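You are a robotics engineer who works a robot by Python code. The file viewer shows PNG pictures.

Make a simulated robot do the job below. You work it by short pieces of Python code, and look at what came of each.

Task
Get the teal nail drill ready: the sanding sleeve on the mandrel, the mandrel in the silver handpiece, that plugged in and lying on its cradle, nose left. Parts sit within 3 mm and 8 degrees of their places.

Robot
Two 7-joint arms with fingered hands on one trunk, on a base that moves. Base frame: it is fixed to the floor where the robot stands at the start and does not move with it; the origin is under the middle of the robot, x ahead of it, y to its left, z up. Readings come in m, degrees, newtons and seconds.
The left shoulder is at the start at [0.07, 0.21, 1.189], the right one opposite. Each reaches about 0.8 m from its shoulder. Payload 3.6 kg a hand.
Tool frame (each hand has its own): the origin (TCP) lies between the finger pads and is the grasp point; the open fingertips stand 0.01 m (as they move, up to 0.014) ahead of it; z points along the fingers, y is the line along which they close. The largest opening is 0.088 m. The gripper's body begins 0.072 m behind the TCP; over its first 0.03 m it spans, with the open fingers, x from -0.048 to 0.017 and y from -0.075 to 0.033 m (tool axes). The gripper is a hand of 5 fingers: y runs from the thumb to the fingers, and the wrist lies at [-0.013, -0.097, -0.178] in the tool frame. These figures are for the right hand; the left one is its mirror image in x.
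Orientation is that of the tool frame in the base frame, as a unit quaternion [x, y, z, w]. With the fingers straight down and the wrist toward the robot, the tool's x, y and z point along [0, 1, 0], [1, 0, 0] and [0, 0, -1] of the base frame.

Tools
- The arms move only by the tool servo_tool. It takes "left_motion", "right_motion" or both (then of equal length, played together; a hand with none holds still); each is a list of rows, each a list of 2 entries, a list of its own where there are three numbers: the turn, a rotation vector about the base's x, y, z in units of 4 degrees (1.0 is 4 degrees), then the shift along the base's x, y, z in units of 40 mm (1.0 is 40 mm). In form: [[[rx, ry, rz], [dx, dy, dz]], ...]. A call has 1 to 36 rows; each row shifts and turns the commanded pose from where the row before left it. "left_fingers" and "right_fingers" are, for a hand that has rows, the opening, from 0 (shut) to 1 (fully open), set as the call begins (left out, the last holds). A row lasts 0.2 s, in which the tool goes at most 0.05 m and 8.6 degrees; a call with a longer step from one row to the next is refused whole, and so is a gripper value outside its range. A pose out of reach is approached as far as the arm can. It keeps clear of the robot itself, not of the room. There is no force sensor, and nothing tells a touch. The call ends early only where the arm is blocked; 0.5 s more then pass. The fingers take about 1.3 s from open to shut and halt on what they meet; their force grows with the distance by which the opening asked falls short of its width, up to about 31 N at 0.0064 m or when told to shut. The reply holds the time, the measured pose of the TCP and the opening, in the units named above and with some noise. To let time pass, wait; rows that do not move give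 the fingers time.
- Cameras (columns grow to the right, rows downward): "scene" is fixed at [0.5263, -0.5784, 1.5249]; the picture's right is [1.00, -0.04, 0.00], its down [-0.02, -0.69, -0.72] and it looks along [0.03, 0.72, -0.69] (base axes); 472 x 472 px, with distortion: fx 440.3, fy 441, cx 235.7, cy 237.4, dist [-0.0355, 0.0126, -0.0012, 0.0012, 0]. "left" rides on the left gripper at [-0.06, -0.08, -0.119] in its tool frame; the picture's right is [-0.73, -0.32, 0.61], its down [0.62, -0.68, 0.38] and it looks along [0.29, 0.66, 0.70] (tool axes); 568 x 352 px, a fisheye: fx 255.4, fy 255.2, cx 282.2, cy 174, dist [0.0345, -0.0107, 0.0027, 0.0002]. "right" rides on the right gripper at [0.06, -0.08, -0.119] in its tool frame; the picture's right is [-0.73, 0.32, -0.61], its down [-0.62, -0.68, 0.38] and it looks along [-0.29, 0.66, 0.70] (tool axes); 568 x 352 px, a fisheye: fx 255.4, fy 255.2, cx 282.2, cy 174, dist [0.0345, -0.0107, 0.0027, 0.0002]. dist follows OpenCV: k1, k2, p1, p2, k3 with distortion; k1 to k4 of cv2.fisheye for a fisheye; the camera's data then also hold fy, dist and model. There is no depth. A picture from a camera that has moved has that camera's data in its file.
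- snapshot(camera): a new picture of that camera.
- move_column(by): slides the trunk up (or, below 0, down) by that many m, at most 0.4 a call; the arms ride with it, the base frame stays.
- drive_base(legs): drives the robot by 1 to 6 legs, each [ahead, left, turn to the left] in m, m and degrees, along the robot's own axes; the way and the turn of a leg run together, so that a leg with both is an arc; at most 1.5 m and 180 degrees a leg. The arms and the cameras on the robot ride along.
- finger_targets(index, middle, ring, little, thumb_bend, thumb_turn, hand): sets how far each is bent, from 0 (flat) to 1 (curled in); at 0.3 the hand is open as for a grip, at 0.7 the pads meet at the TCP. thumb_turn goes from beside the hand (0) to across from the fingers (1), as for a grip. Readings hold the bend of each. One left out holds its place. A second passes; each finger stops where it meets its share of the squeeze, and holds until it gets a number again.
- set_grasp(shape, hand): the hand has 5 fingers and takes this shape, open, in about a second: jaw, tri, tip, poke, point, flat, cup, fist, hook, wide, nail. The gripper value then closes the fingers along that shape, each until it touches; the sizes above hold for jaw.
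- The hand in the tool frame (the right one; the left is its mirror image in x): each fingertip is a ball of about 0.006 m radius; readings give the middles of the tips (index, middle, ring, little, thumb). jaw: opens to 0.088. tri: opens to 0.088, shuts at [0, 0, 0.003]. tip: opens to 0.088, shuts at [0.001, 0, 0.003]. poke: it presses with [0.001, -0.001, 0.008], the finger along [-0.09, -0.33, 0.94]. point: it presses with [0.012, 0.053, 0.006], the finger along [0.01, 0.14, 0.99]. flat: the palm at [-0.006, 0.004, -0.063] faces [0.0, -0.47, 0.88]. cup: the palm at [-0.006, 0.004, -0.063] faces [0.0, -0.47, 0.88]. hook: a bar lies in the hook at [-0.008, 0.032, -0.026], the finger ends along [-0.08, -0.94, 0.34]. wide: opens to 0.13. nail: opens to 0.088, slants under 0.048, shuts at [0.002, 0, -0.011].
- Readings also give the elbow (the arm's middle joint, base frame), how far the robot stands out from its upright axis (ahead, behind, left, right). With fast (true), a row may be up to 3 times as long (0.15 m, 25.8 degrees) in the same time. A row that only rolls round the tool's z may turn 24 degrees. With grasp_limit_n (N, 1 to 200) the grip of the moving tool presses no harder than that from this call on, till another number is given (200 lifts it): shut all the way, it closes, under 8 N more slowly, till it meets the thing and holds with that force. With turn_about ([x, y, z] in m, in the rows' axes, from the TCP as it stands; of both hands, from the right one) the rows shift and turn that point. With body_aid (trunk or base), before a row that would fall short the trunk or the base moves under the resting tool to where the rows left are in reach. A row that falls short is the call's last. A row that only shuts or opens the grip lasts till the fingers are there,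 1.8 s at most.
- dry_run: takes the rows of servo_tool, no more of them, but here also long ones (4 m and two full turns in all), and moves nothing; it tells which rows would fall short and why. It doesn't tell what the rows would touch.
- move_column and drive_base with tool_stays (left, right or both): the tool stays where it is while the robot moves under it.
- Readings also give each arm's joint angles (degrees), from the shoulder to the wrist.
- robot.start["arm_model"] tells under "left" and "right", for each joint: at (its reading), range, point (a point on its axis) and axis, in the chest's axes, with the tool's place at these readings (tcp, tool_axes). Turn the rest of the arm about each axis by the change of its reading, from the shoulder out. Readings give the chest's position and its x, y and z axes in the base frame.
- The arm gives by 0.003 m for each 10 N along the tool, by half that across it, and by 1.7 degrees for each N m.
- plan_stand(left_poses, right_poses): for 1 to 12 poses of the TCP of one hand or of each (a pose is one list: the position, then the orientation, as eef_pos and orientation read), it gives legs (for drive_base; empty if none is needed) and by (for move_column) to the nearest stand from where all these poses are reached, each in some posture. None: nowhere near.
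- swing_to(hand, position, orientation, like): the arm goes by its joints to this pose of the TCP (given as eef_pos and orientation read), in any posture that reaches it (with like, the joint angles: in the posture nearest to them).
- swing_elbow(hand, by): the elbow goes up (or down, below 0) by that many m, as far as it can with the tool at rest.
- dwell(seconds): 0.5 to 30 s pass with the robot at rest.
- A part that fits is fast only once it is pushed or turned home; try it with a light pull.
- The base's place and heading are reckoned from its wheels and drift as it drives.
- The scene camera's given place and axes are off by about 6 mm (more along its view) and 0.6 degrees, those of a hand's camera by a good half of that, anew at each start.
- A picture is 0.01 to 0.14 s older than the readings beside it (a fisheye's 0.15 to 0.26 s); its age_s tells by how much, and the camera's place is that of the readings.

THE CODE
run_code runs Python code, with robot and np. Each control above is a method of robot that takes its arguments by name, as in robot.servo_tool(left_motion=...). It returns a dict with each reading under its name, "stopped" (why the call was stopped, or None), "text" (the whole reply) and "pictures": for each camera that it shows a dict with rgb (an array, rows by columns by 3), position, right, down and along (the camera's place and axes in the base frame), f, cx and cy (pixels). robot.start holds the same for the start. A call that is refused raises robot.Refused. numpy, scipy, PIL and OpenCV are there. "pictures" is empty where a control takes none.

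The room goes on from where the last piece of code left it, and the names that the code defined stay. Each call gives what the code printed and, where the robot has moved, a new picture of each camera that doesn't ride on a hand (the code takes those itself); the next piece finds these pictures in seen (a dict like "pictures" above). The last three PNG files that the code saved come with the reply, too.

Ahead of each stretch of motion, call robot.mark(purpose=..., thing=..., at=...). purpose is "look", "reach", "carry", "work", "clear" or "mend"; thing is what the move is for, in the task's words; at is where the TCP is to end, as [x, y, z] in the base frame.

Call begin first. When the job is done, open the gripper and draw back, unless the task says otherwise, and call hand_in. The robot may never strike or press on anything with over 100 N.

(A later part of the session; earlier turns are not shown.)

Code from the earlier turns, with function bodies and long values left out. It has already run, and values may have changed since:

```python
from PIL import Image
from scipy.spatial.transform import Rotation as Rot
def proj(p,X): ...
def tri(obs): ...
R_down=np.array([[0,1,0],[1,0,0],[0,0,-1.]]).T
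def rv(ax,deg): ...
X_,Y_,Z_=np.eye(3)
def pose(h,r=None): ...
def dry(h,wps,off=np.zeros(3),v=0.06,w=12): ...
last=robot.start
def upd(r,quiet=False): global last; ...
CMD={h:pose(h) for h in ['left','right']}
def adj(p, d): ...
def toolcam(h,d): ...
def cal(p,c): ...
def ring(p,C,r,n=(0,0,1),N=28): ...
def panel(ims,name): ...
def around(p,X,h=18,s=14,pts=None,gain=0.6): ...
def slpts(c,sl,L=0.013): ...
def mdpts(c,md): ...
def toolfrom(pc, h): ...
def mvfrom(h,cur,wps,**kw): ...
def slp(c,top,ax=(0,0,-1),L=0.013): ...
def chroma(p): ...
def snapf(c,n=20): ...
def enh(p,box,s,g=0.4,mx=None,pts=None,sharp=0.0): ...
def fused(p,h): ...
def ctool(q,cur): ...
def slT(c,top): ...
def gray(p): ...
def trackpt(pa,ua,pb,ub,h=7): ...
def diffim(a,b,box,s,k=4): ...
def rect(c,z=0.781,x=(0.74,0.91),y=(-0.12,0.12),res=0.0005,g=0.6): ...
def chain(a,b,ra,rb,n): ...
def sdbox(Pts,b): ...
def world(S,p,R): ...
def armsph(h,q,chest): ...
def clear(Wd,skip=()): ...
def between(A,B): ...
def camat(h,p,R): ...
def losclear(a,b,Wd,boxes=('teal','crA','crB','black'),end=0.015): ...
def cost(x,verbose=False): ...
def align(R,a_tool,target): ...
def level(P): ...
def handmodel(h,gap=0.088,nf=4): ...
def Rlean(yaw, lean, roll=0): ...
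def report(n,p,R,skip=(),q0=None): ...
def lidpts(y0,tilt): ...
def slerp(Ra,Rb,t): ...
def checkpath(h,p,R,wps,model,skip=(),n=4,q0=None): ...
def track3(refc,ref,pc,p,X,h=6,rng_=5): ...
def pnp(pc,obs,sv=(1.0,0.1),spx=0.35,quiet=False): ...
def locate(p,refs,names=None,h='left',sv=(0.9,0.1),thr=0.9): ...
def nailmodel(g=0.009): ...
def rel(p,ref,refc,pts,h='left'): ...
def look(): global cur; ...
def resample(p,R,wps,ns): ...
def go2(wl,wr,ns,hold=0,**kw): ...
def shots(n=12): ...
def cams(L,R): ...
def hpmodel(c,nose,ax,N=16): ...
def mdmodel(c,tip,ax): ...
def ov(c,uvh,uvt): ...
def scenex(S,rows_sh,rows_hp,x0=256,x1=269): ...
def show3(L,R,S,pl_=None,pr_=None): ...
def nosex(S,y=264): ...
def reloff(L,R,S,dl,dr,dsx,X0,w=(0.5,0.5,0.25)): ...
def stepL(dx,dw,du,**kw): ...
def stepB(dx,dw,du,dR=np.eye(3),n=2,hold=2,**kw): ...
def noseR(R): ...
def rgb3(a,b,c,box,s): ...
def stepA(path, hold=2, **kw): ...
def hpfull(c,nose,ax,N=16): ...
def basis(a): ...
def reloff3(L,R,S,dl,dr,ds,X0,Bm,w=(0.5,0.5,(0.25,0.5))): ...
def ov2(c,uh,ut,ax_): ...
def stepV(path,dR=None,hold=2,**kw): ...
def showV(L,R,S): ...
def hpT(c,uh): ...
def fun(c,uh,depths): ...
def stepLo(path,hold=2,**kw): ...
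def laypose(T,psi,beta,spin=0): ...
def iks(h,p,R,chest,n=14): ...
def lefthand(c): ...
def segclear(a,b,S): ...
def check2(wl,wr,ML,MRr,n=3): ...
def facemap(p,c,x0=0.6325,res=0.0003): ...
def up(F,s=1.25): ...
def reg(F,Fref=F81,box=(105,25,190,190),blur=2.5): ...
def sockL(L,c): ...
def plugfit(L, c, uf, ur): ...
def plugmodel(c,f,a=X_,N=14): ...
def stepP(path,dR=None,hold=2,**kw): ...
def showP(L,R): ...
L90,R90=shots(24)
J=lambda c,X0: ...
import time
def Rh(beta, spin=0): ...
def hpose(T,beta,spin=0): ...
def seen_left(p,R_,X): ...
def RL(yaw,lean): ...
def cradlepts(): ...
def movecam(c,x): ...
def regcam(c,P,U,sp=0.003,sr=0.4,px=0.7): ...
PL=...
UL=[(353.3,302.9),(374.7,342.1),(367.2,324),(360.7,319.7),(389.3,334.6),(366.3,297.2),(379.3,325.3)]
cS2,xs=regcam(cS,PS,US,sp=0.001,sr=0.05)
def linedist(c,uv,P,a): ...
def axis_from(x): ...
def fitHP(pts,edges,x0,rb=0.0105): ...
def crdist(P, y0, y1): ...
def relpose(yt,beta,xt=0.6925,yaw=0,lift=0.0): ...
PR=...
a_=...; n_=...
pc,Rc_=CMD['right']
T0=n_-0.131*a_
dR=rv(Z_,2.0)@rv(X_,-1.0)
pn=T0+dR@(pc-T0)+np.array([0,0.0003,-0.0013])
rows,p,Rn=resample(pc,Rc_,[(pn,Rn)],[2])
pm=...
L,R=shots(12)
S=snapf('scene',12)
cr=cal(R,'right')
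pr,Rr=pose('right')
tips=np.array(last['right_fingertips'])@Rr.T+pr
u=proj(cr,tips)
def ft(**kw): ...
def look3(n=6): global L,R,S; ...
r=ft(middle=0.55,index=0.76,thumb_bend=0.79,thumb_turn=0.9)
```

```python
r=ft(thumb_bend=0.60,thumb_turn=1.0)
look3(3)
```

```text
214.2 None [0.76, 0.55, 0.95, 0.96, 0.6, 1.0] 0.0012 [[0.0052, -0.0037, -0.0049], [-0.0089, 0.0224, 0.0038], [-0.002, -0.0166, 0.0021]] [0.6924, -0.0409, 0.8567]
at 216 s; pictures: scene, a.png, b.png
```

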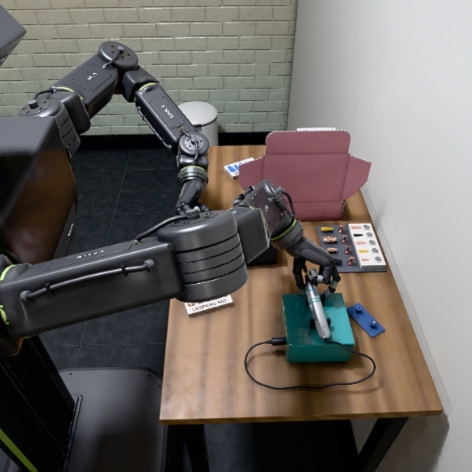

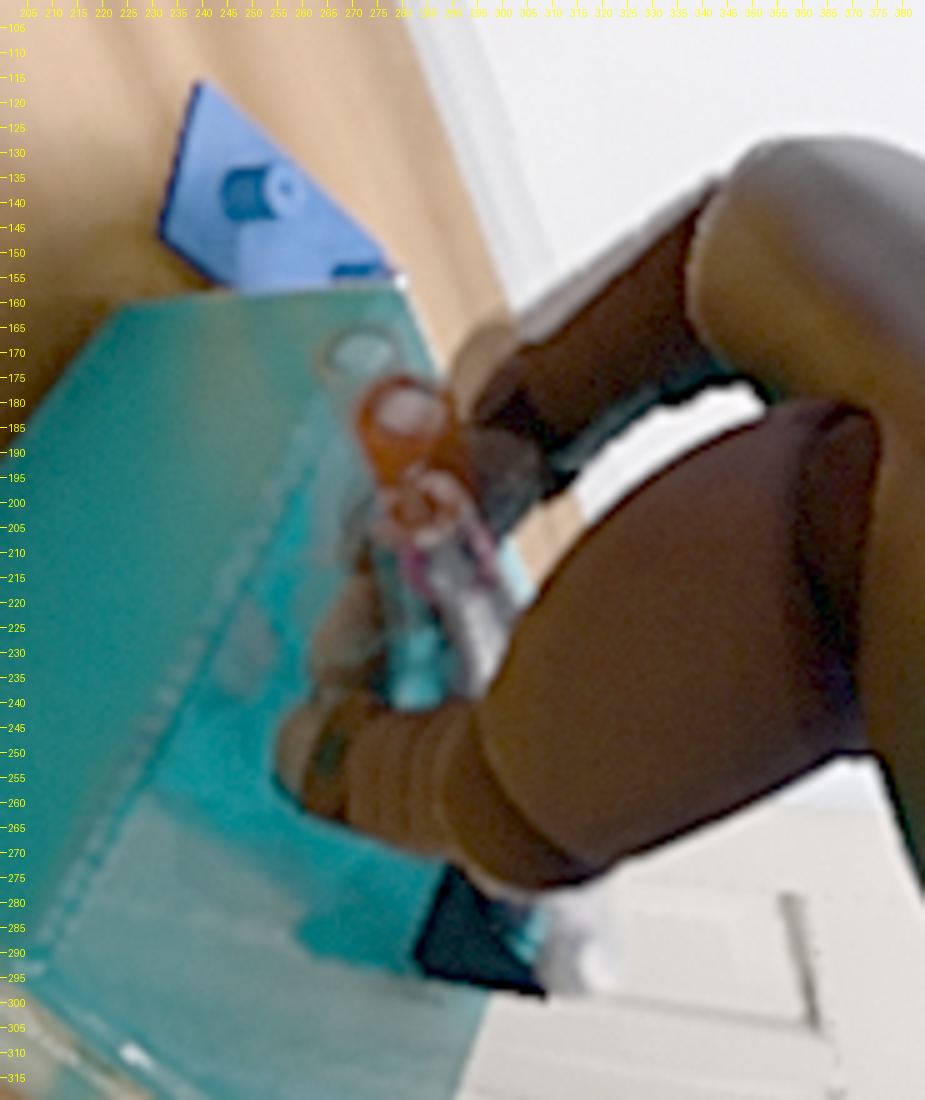

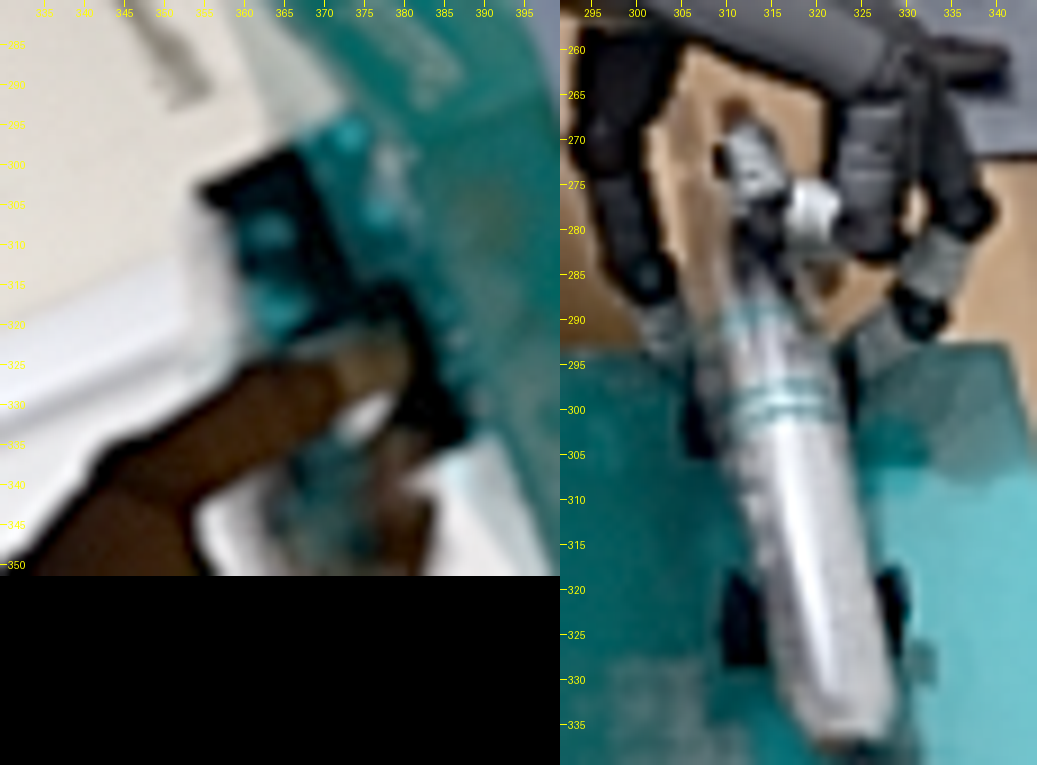

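```python
look3(6)
pr,Rr=pose('right');print(pr,last['right_fingertips'])
enh(S,(230,250,390,400),6,g=0.7,sharp=0.8).save('l.png')
```

```text
[ 0.6924 -0.0409  0.8567] [[0.0052, -0.0037, -0.0049], [-0.0089, 0.0224, 0.0038], [-0.0218, -0.0072, -0.0454], [-0.031, -0.0068, -0.0517], [-0.002, -0.0166, 0.0021]]
at 217 s; pictures: a.png, b.png, l.png
```

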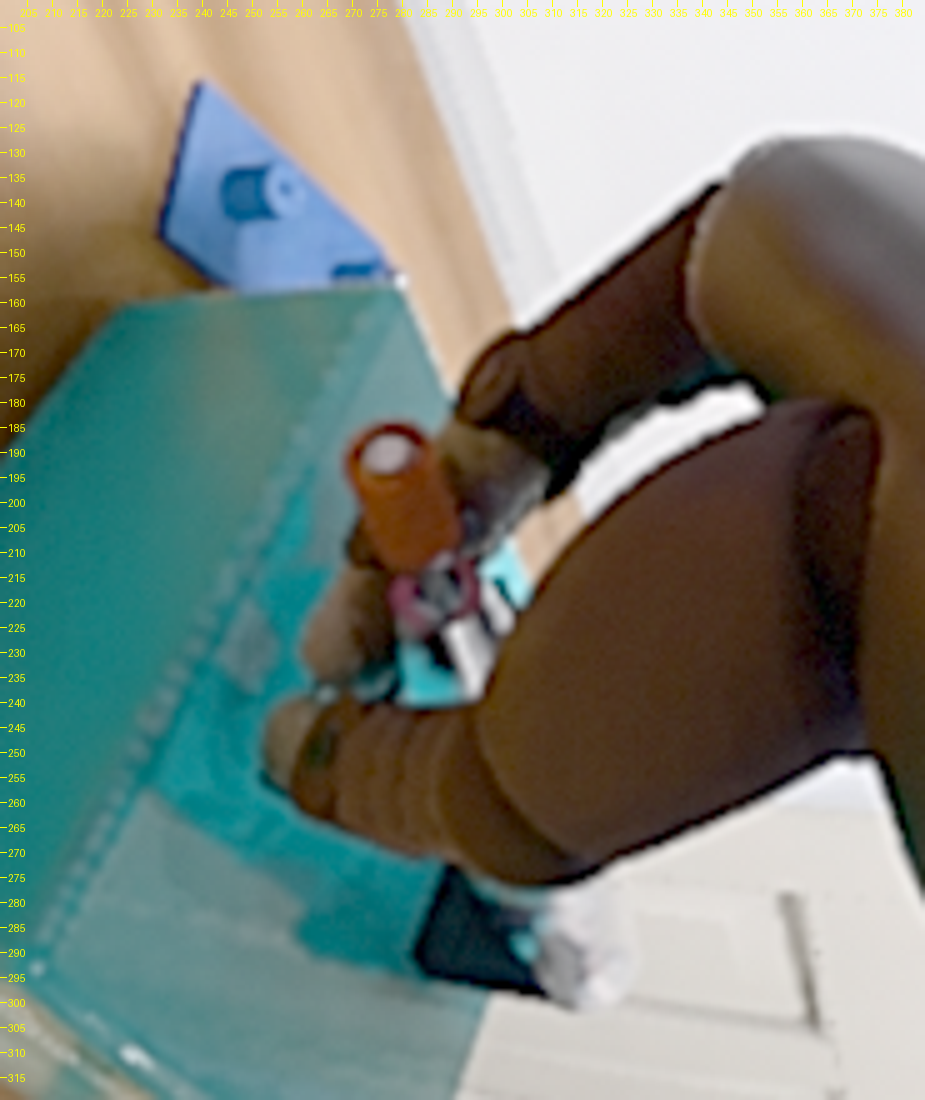

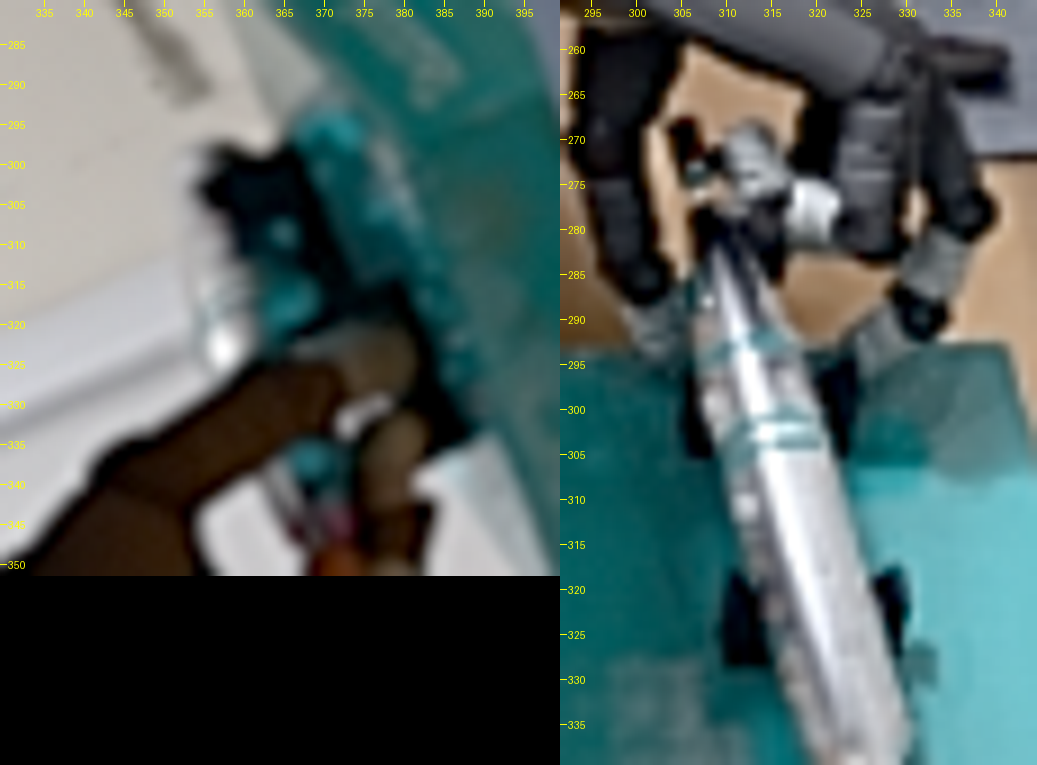

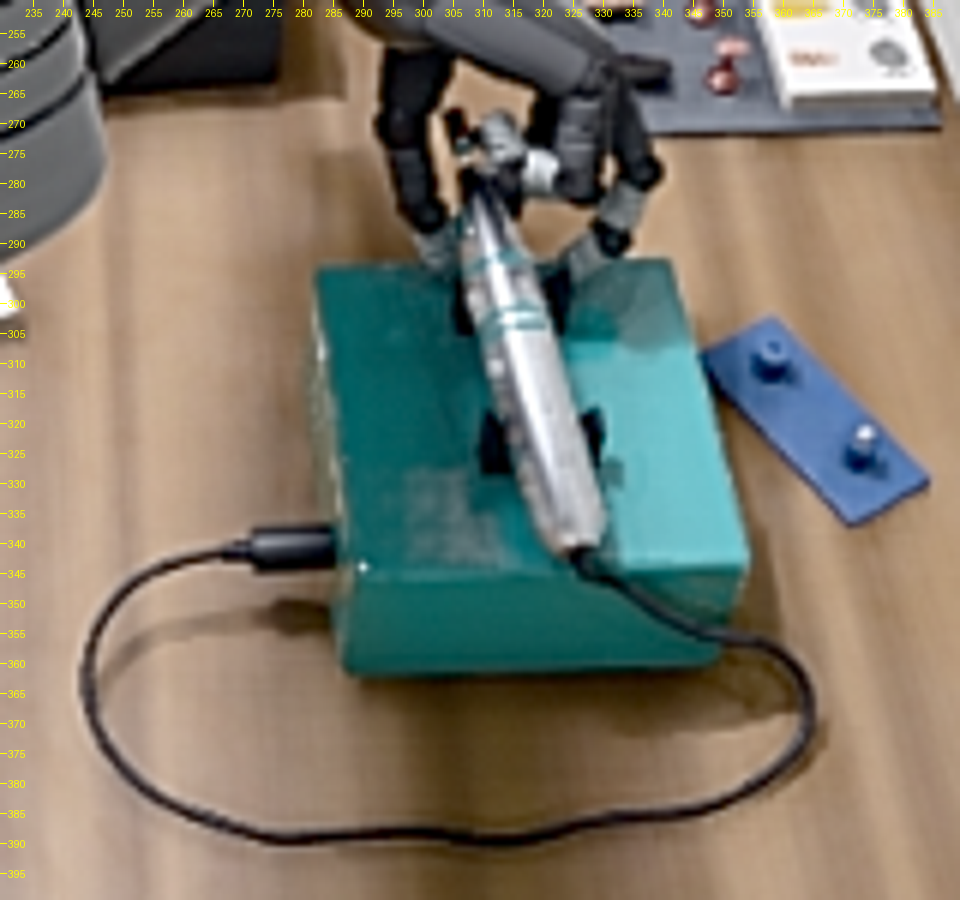

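```python
L94,R94,S94=L,R,S
robot.mark(purpose='clear',thing='silver handpiece on its cradle',at=pose('right')[0].round(3).tolist())
r=ft(index=0.56)
time.sleep(1.0)
look3(6)
enh(S,(230,250,390,400),6,g=0.7,sharp=0.8).save('l.png')
```

```text
218.2 None [0.56, 0.55, 0.95, 0.96, 0.6, 1.0] 0.0253 [[0.0048, 0.0218, 0.0026], [-0.0089, 0.0224, 0.0038], [0.0004, -0.0182, 0.0024]] [0.6924, -0.0409, 0.857]
at 218 s; pictures: scene, a.png, b.png, l.png
```

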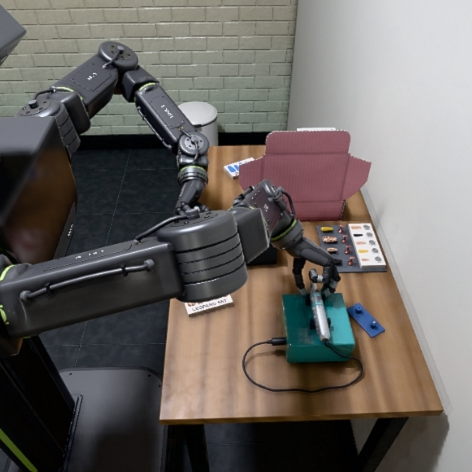

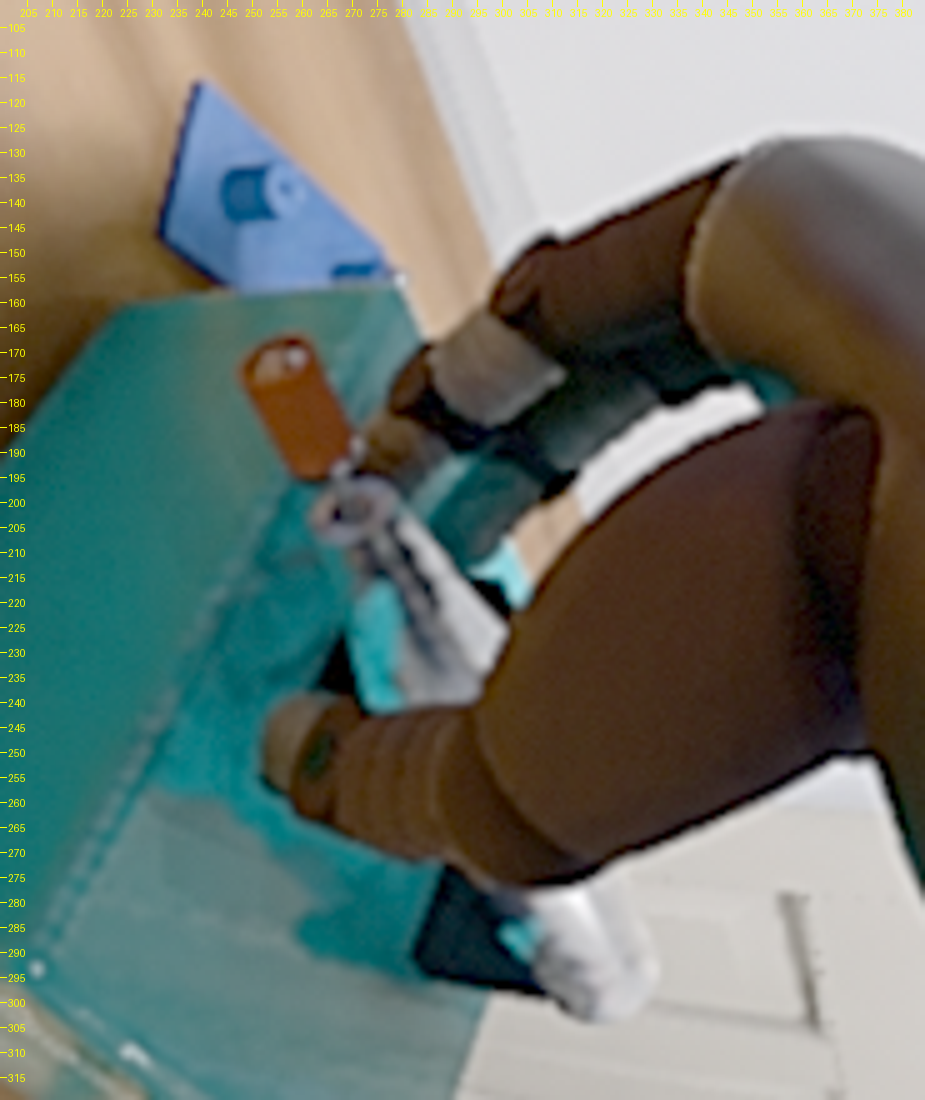

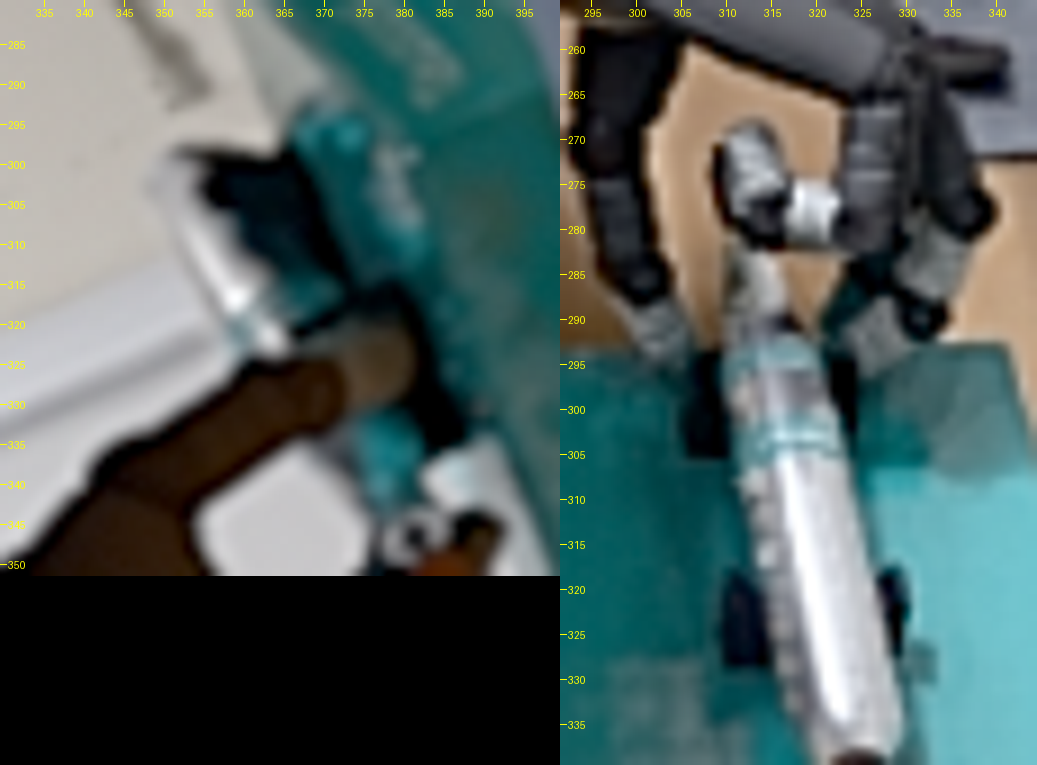

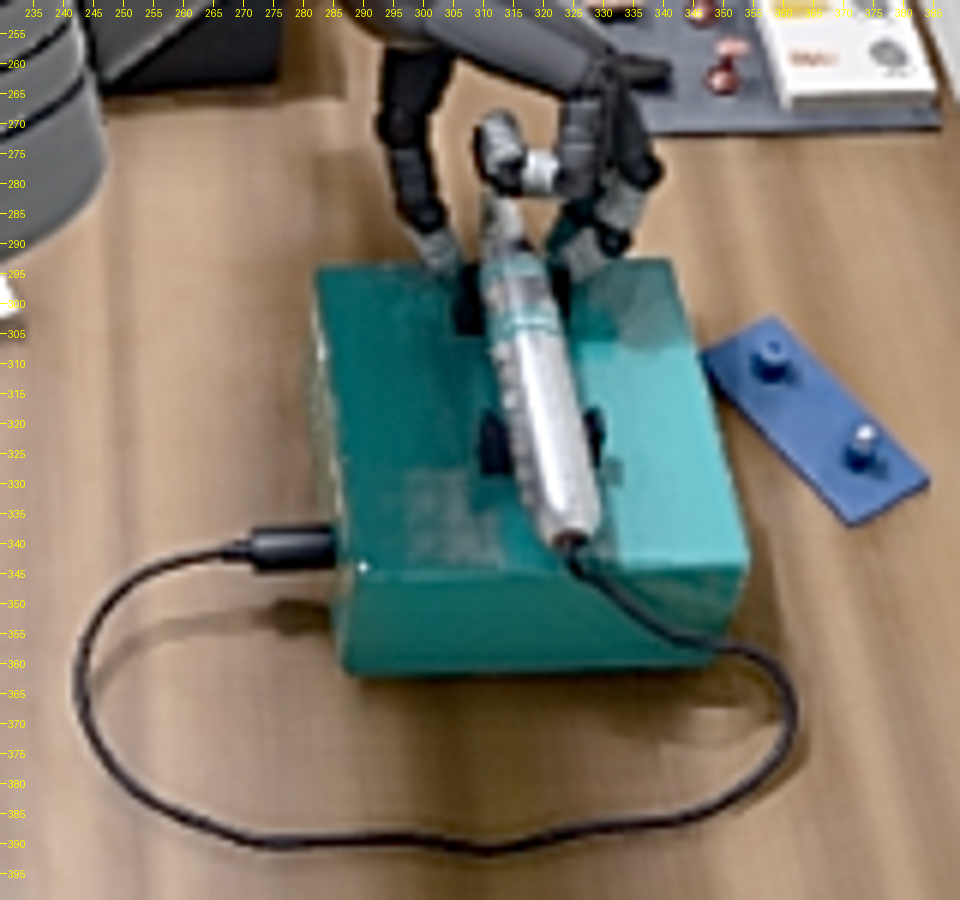

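```python
L,R=shots(14);S=snapf('scene',16);L95,R95,S95=L,R,S
cr=cal(R,'right');pr,Rr=pose('right')
enh(R,(235,155,345,315),7,g=0.5,sharp=0.8).save('a.png')
panel([enh(L,(340,285,400,352),10,g=0.6,sharp=0.8),enh(S,(298,275,345,360),10,g=0.8,sharp=0.8)],'b.png')
print(proj(cr,np.array(PR)).round(1))
```

```text
[[252.1 249. ]
 [257.9 256.8]
 [287.2 261.1]
 [268.8 235.4]
 [273.9 243.6]
 [280.2 286.2]
 [283.9 291. ]
 [308.8 295.4]
 [293.9 250.5]
 [280.6 152.3]]
at 218 s; pictures: a.png, b.png
```

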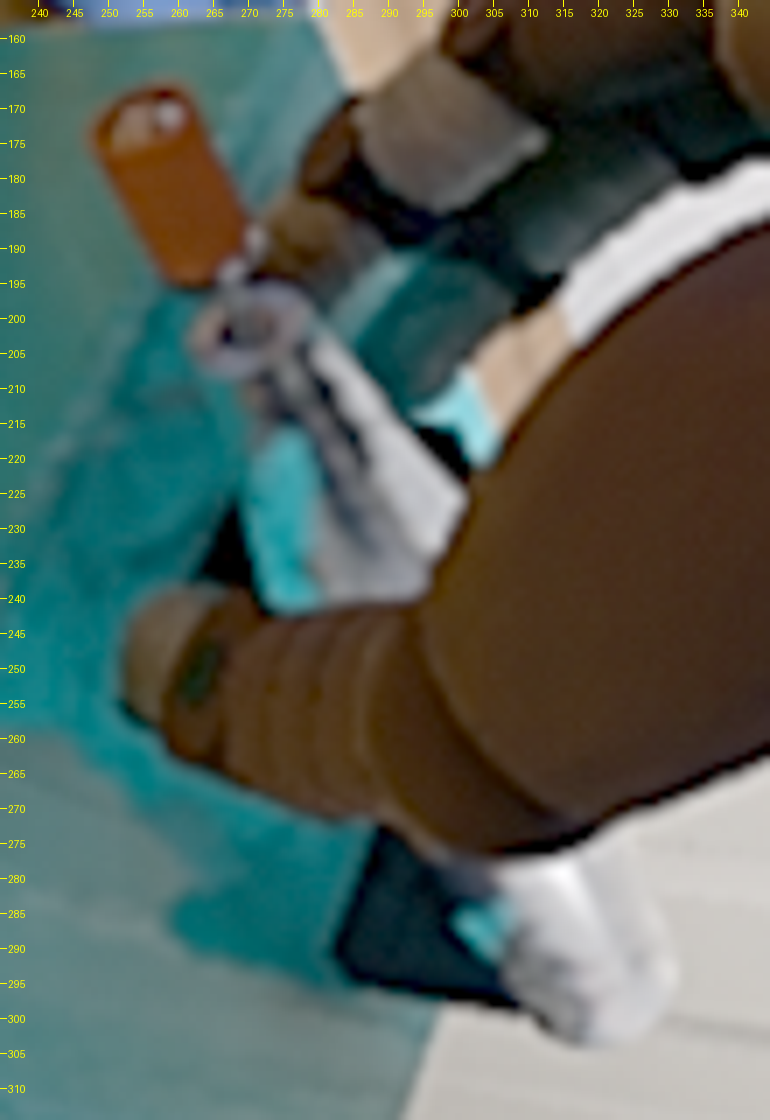

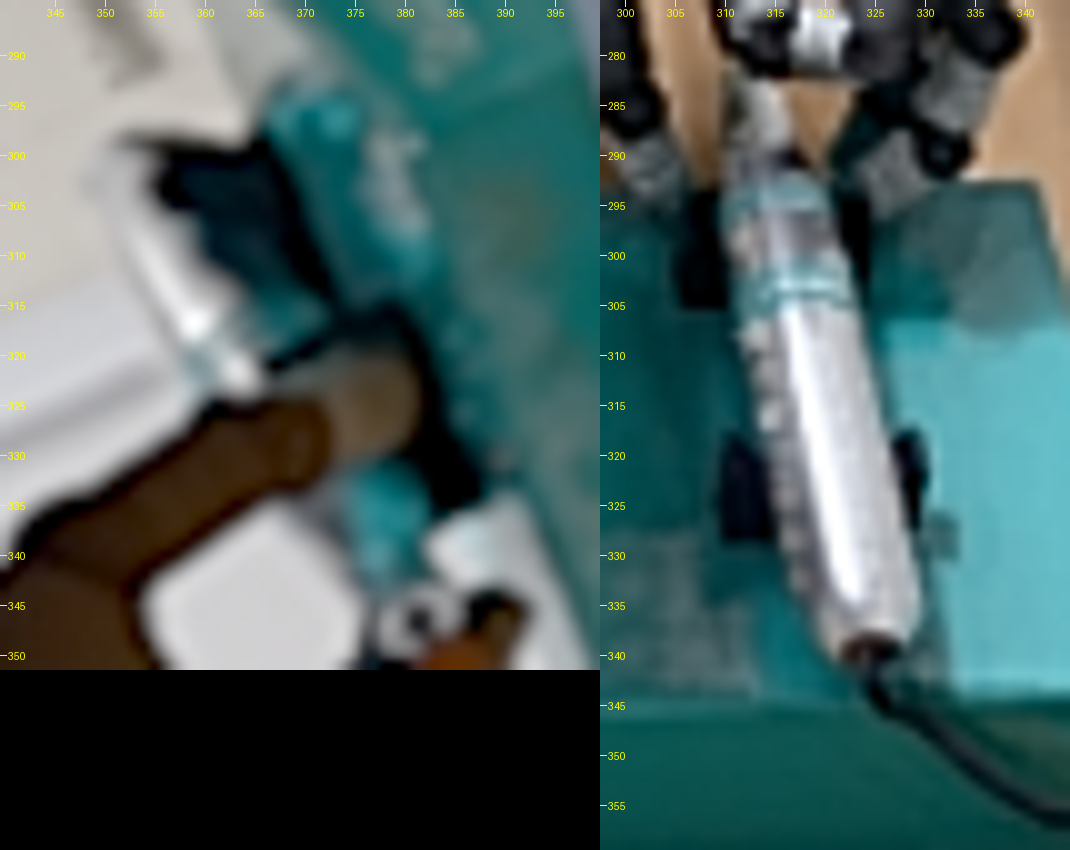

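```python
PRb=[(0.6757,-0.054,0.842),(0.6757,-0.0635,0.842),(0.6757,-0.0635,0.864),(0.6757,-0.108,0.842),(0.6757,-0.117,0.842),(0.6757,-0.117,0.864),(0.7107,-0.108,0.842),(0.751,-0.033,0.842)]
URb=[(254.5,255.2),(260.5,262.5),(289.5,266.5),(282,290.3),(285.7,294.7),(309.5,299.3),(294.8,255.5),(278.5,157)]
cr3,xr3=regcam(cr,PRb,URb)
d3=xr3[:3]+np.cross(xr3[3:],pr-cr['position']);print('delta',d3)
cl3,xl3=regcam(cal(L,'left'),PL,UL)
n_,a_=fitHP([(cr3,0,(270.3,201.7),0.5),(cr3,-0.022,(255,172.5),0.4),(cl3,0,(381.5,346.5),0.7),(cS2,0.131,(324.4,340.2),0.7),(cr3,0.131,(320,294.5),0.3)],
   [(cS2,(310.3,302),(322.4,300.3),1),(cS2,(315.3,326),(327.9,324),1)],np.r_[0.693,-0.02,0.86,0.0,0.0])
print('beta',np.degrees(np.arcsin(a_[2])),'yaw',np.degrees(np.arcsin(a_[0])))
for y in(-0.117,-0.108,-0.0857,-0.0635,-0.054):
    P=n_+(y-n_[1])/a_[1]*a_;print(y,P,'s from tail',round(0.131+(y-n_[1]),4))
panel([enh(R,(235,155,345,315),5,g=0.5,sharp=0.8,pts=hpfull(cr3,n_,a_)),enh(S,(298,275,345,360),10,g=0.8,sharp=0.8,pts=hpfull(cS2,n_,a_))],'b.png')
```

```text
cam shift mm [ 1.3  3.6 -1.1] deg [ 0.23 -0.85 -0.23] res 1.9
delta [ 0.002   0.0036 -0.0003]
cam shift mm [-0.6  1.1 -0.3] deg [ 0.21 -0.03 -0.04] res 0.9
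res [-0.  -0.1  0.1  0.1  0.1 -0.1  0.2 -0.2 -0.1 -0.1  0.1 -0.2]
nose [ 0.6932 -0.0214  0.8612] tail [ 0.695  -0.1523  0.8584] axis [-0.0135  0.9997  0.0213] widths [np.float64(22.8), np.float64(22.8)]
beta 1.223295356387018 yaw -0.776159294322703
-0.117 [ 0.6945 -0.117   0.8591] s from tail 0.0354
-0.108 [ 0.6944 -0.108   0.8593] s from tail 0.0444
-0.0857 [ 0.6941 -0.0857  0.8598] s from tail 0.0667
-0.0635 [ 0.6938 -0.0635  0.8603] s from tail 0.0889
-0.054 [ 0.6937 -0.054   0.8605] s from tail 0.0984
at 218 s; pictures: b.png
```

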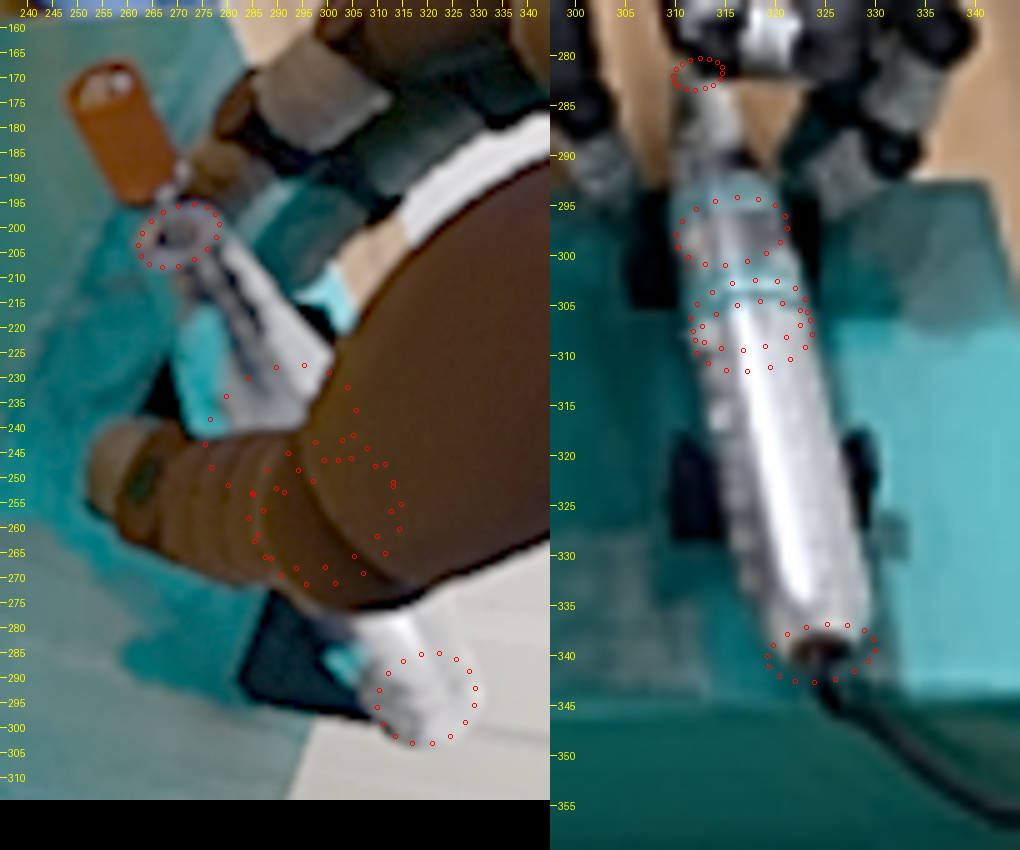

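```python
pc,Rc_=CMD['right'];pr,Rr=pose('right')
print('nose in tool',Rr.T@(n_-pr-d3),'axis',Rr.T@a_)
Rg=rv(X_,-18)@R_down
cone=n_-0.0165*a_
ptrue=cone+np.array([0,0,0.0004])-Rg@np.array([0,0,0.0035])
off=pc-(pr+d3);pg=ptrue+off;Rgc=(Rc_@Rr.T)@Rg
print(pc,pg,Rot.from_matrix(Rgc@Rc_.T).as_rotvec(degrees=True))
r=dry('right',[(pg+pr-pc,Rg),(pg+pr-pc+np.array([0,0.0085,0]),Rg)],v=0.02,w=5)
robot.mark(purpose='reach',thing='silver handpiece (nose cone)',at=pg.round(3).tolist())
rows,p,Rn=resample(pc,Rc_,[(pg,Rgc)],[3]);rows+=[[[0,0,0],[0,0,0]]]
r=robot.servo_tool(right_motion=rows,right_fingers=0.33);upd(r,True);CMD['right']=(p,Rn);pm,Rm=pose('right')
print(r['time'],r['stopped'],pm,'err',np.round((pm-p)*1000,1),r['right_finger_gap'],r['right_joint angles'],r['right_bend'],r['right_fingertips'])
L,R=shots(10);S=snapf('scene',10)
cr=cal(R,'right');cr4=movecam(cr,xr3)
enh(R,(225,150,345,315),6,g=0.5,sharp=0.8,pts=np.vstack([hpfull(cr4,n_,a_),proj(cr4,np.array(PRb))])).save('a.png')
panel([enh(L,(340,285,400,352),10,g=0.6,sharp=0.8),enh(S,(292,265,345,350),9,g=0.8,sharp=0.8,pts=hpfull(cS2,n_,a_))],'b.png')
```

```text
nose in tool [ 0.0119 -0.0007 -0.0116] axis [ 0.8653  0.0174 -0.5009]
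[ 0.6912 -0.0416  0.8573] [ 0.6902 -0.041   0.8651] [10.8438  0.2552 -1.7211]
4 every row is in reach
right fingertips at the last pose, as now bent (base frame): [[0.713, -0.028, 0.861], [0.714, -0.041, 0.864], [0.683, -0.039, 0.915], [0.683, -0.045, 0.924], [0.673, -0.033, 0.862]]
219.8 None [ 0.6907 -0.0401  0.866 ] err [0.5 0.9 0.9] 0.0286 [103.7, 1.7, -118.5, 84.4, 66.0, -75.1, 84.0] [0.57, 0.57, 0.95, 0.96, 0.57, 1.0] [[0.0075, 0.0207, 0.0028], [-0.0073, 0.02, 0.003], [-0.0213, -0.0055, -0.0471], [-0.031, -0.0068, -0.0517], [0.0008, -0.0205, 0.0033]]
at 220 s; pictures: scene, a.png, b.png
```

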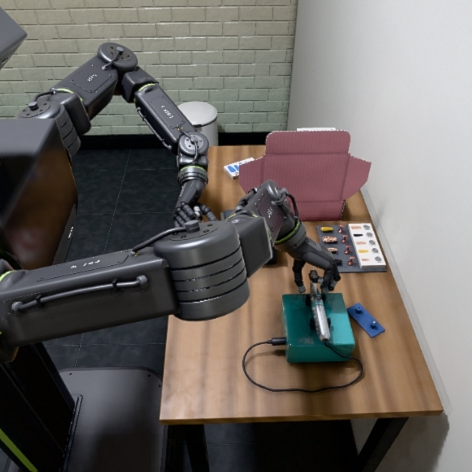

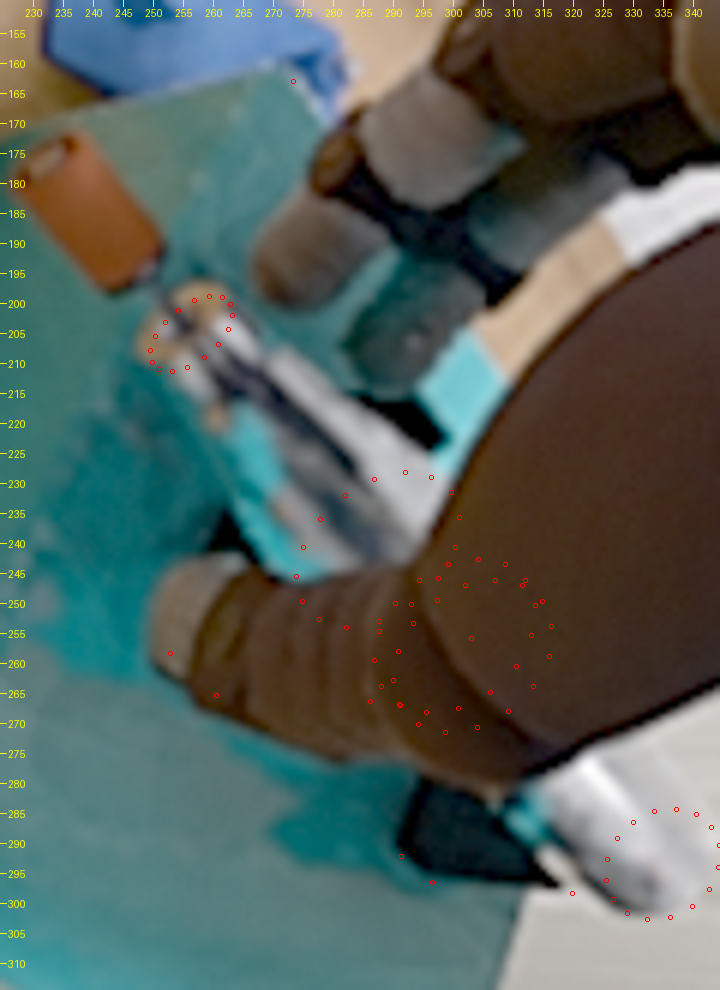

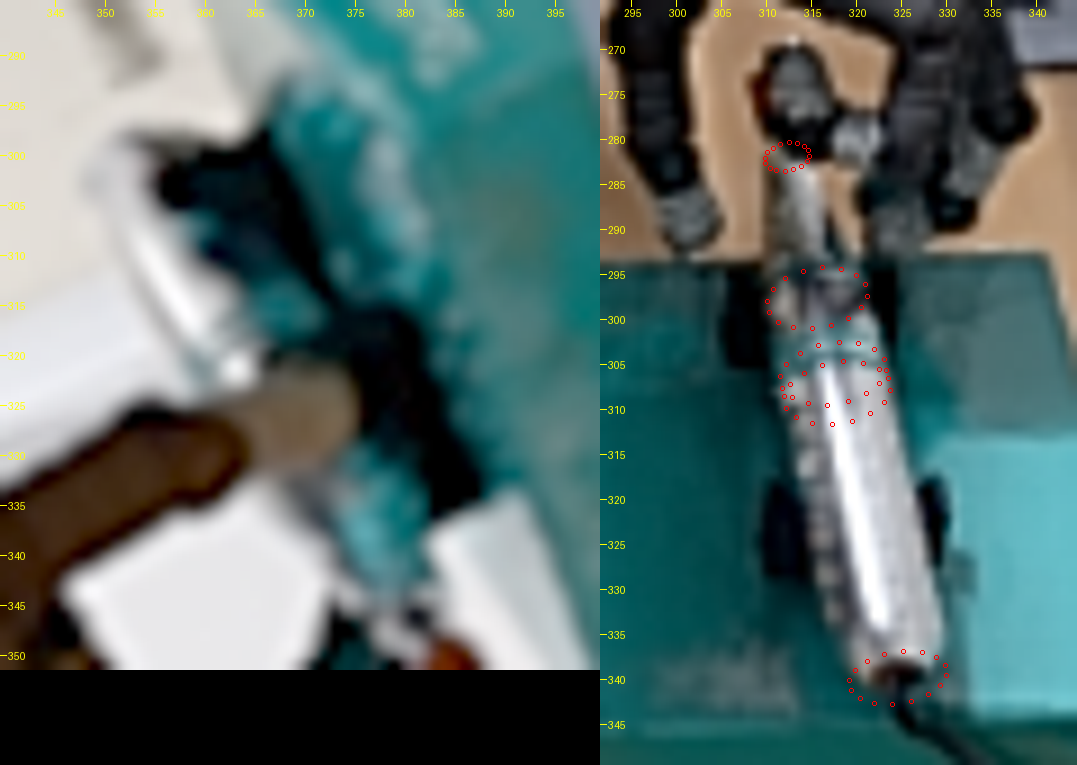

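```python
L96,R96,S96=L,R,S
pr,Rr=pose('right');cl4,_=regcam(cal(L,'left'),PL,UL)
print('thumb tri',tri([(cl4,(369.7,325.7)),(cS2,(301.5,289.3))]))
tp=np.array(last['right_fingertips'])@Rr.T+pr+d3;print(tp[[0,1,4]]);print(proj(cS2,tp[[0,1,4]]),proj(cl4,tp[[0,1,4]]))
c5,x5=regcam(cr,[n_,n_+0.022*a_,PRb[3],PRb[5],PRb[7]],[(255.3,204.3),(232.5,176.5),(290.3,290.7),(318.8,297.3),(271.5,160.3)])
d5=x5[:3]+np.cross(x5[3:],pr-cr['position']);print(d5,np.array(last['right_fingertips'])[[0,1,4]]@Rr.T+pr+d5)
print('cone',n_-0.0165*a_)
```

```text
cam shift mm [-0.6  1.1 -0.3] deg [ 0.21 -0.03 -0.03] res 0.9
thumb tri (array([ 0.6693, -0.0403,  0.8629]), [[0.0, -0.2], [0.1, -0.1]])
[[ 0.7134 -0.0302  0.8608]
 [ 0.7128 -0.0443  0.8652]
 [ 0.6723 -0.0369  0.8623]]
[[323.2734 285.287 ]
 [324.5234 289.4704]
 [302.8585 287.9955]] [[383.4644 352.6614]
 [376.4634 347.7956]
 [371.747  328.3202]]
cam shift mm [ 2.8  2.  -1. ] deg [ 0.07 -0.38 -0.44] res 1.3
[ 0.0027  0.0015 -0.0005] [[ 0.7141 -0.0323  0.8605]
 [ 0.7134 -0.0464  0.8649]
 [ 0.6729 -0.039   0.862 ]]
cone [ 0.6935 -0.0379  0.8608]
at 220 s; pictures: none, as the robot has not moved
```

```python
pc,Rc_=CMD['right']
robot.mark(purpose='carry',thing='silver handpiece: centre it on its cradle',at=(pc+np.array([0.0004,0.0085,-0.001])).round(3).tolist())
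rows,p,Rn=resample(pc,Rc_,[(pc+np.array([0.0004,0,-0.001]),Rc_)],[1]);rows+=[[[0,0,0],[0,0,0]]]
r=robot.servo_tool(right_motion=rows,right_fingers=0.09,grasp_limit_n=8);upd(r,True);CMD['right']=(p,Rn)
print(r['time'],r['stopped'],r['right_eef_pos'],r['right_finger_gap'],r['right_bend'],r['right_fingertips'])
if 0.0105<r['right_finger_gap']<0.02:
    rows,p,Rn=resample(p,Rn,[(p+np.array([0,0.0087,0]),Rn)],[3]);rows+=[[[0,0,0],[0,0,0]]]
    r=robot.servo_tool(right_motion=rows);upd(r,True);CMD['right']=(p,Rn)
    print(r['time'],r['stopped'],r['right_eef_pos'],np.round((np.array(r['right_eef_pos'])-p)*1000,1),r['right_finger_gap'],r['right_bend'],r['right_fingertips'])
L,R=shots(8);S=snapf('scene',8)
n2=n_+np.array([0,0.0085,0])
enh(R,(215,150,345,315),6,g=0.5,sharp=0.8).save('a.png')
panel([enh(L,(340,285,400,352),10,g=0.6,sharp=0.8),enh(S,(292,265,345,355),9,g=0.8,sharp=0.8,pts=hpfull(cS2,n2,a_))],'b.png')
```

```text
220.8 None [0.6904, -0.0408, 0.863] 0.0142 [0.66, 0.63, 0.96, 0.97, 0.64, 1.0] [[0.007, 0.011, 0.0037], [-0.006, 0.0142, 0.003], [-0.0213, -0.0055, -0.0471], [-0.031, -0.0071, -0.0536], [-0.0002, -0.0124, 0.0018]]
221.9 None [0.6911, -0.0326, 0.8641] [ 0.5 -0.3 -0. ] 0.0136 [0.67, 0.64, 1.0, 1.0, 0.64, 1.0] [[0.0072, 0.0103, 0.0032], [-0.0066, 0.0131, 0.0034], [-0.0207, -0.0062, -0.0532], [-0.0316, -0.0057, -0.0587], [0.0006, -0.0112, 0.0023]]
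at 222 s; pictures: scene, a.png, b.png
```

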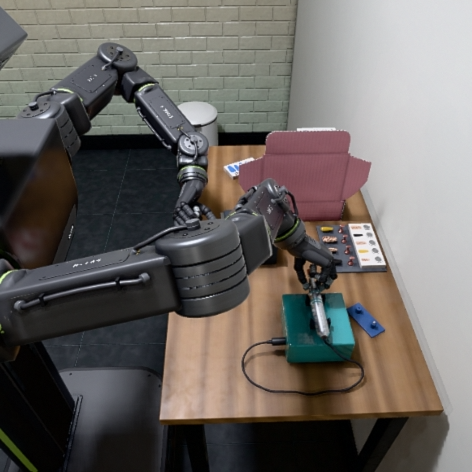

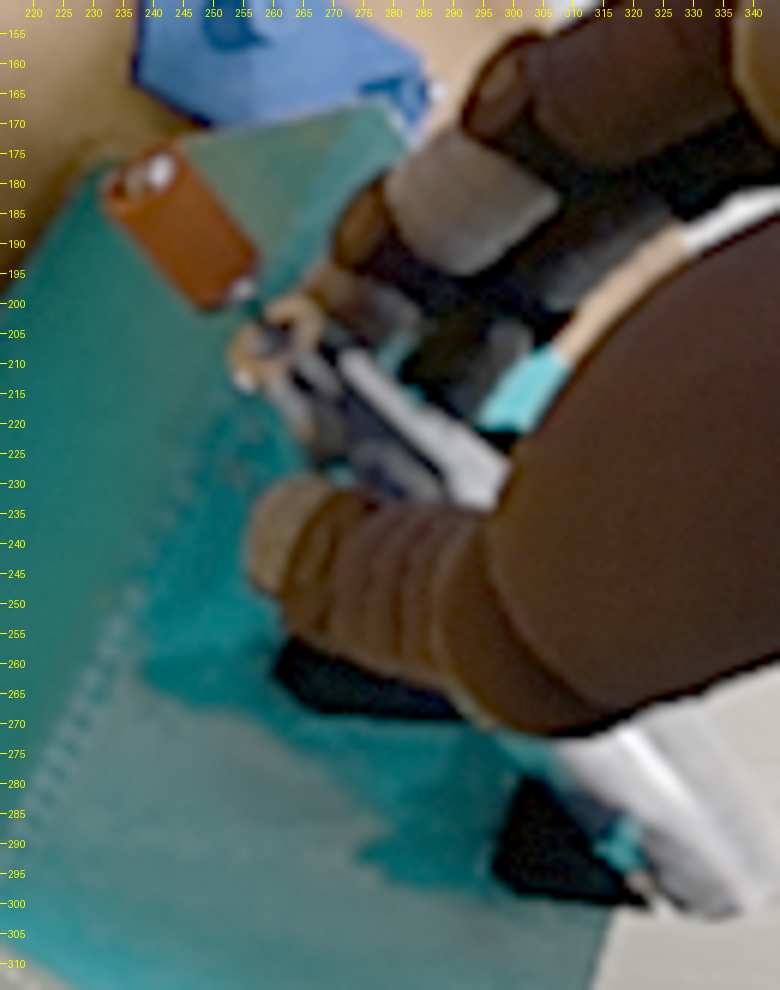

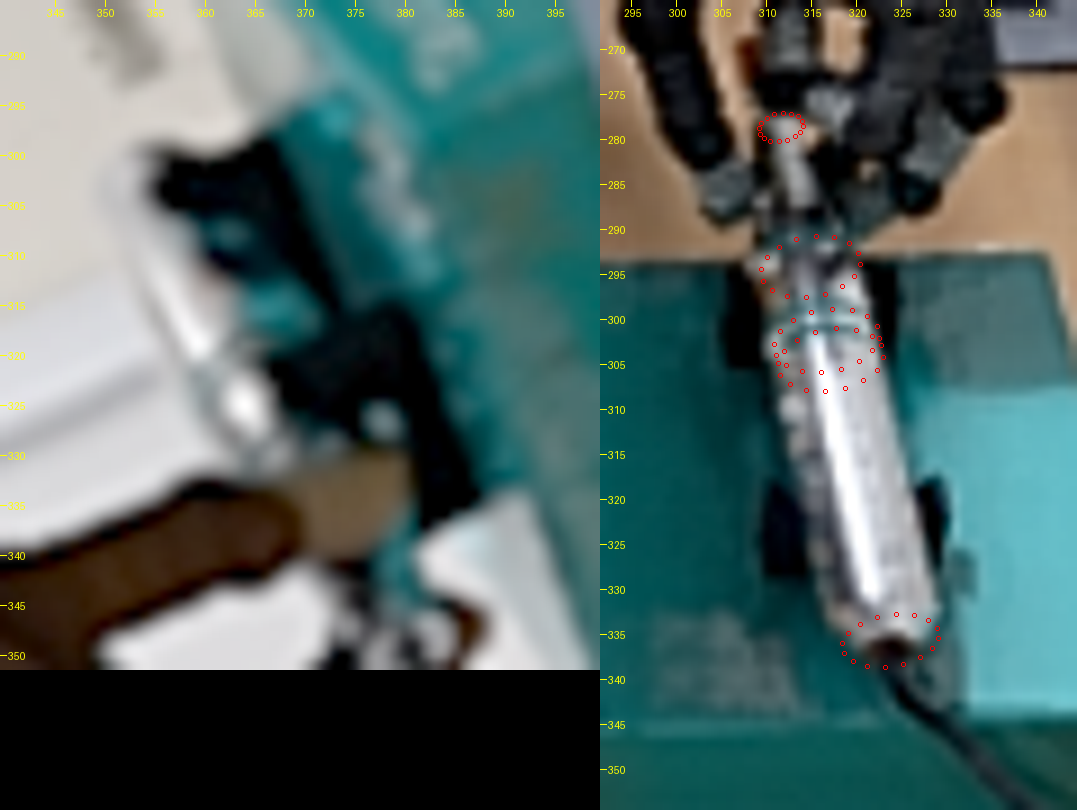

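```python
pc,Rc_=CMD['right']
pE=np.array([0.60,-0.16,0.98])
wr=[(pc,Rc_),(pc+np.array([0,0.003,0.012]),Rc_),(pc+np.array([-0.003,0.004,0.05]),rv(X_,5)@Rc_),(np.array([0.66,-0.07,0.955]),rv(X_,-5)@R_down),(pE,R_down)]
checkpath('right',pc,Rc_,wr[1:],handmodel('right',0.04,2),skip=('hp',))
r=dry('right',wr[1:],v=0.04,w=7.5)
if 'every row is in reach' in r['text']:
    robot.mark(purpose='clear',thing='silver handpiece on its cradle',at=pE.tolist())
    rows,p,Rn=resample(pc,Rc_,wr,[1,1,2,2,3]);rows+=[[[0,0,0],[0,0,0]]]
    r=robot.servo_tool(right_motion=rows,right_fingers=0.5,grasp_limit_n=200);upd(r,True);CMD['right']=(p,Rn)
    print(r['time'],r['stopped'],r['right_eef_pos'],r['right_finger_gap'],r['right_bend'],r['right_joint angles'])
    L,R=shots(12);S=snapf('scene',12)
    Image.fromarray(R['rgb']).resize((1136,704),Image.BICUBIC).save('a.png')
    panel([enh(L,(340,235,410,352),7,g=0.6,sharp=0.8),enh(S,(265,255,365,375),7,g=0.8,sharp=0.8)],'b.png')
```

```text
[ 0.691 -0.029  0.876] [ 109   -4 -125   82   74  -69   85] m12 {'crA': 8, 'teal': 15, 'crB': 61}
[ 0.688 -0.028  0.914] [ 114    0 -123   86   77  -67   86] m12 {'crA': 21, 'teal': 34, 'crB': 67}
[ 0.66  -0.07   0.955] [ 121   14 -121  102   76  -64   90] m15 {'crA': 53, 'teal': 72, 'crB': 78}
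[ 0.6  -0.16  0.98] [ 127   38 -120  125   72  -65   91] m16 {'crB': 89, 'crA': 91, 'teal': 110}
7 every row is in reach
right fingertips at the last pose, as now bent (base frame): [[0.61, -0.152, 0.977], [0.613, -0.166, 0.976], [0.594, -0.18, 1.032], [0.594, -0.19, 1.038], [0.589, -0.159, 0.977]]
225.9 None [0.5998, -0.1598, 0.9808] 0.0432 [0.5, 0.5, 0.95, 0.97, 0.5, 1.0] [124.5, 39.5, -116.2, 125.4, 71.2, -68.8, 90.0]
at 226 s; pictures: scene, a.png, b.png
```

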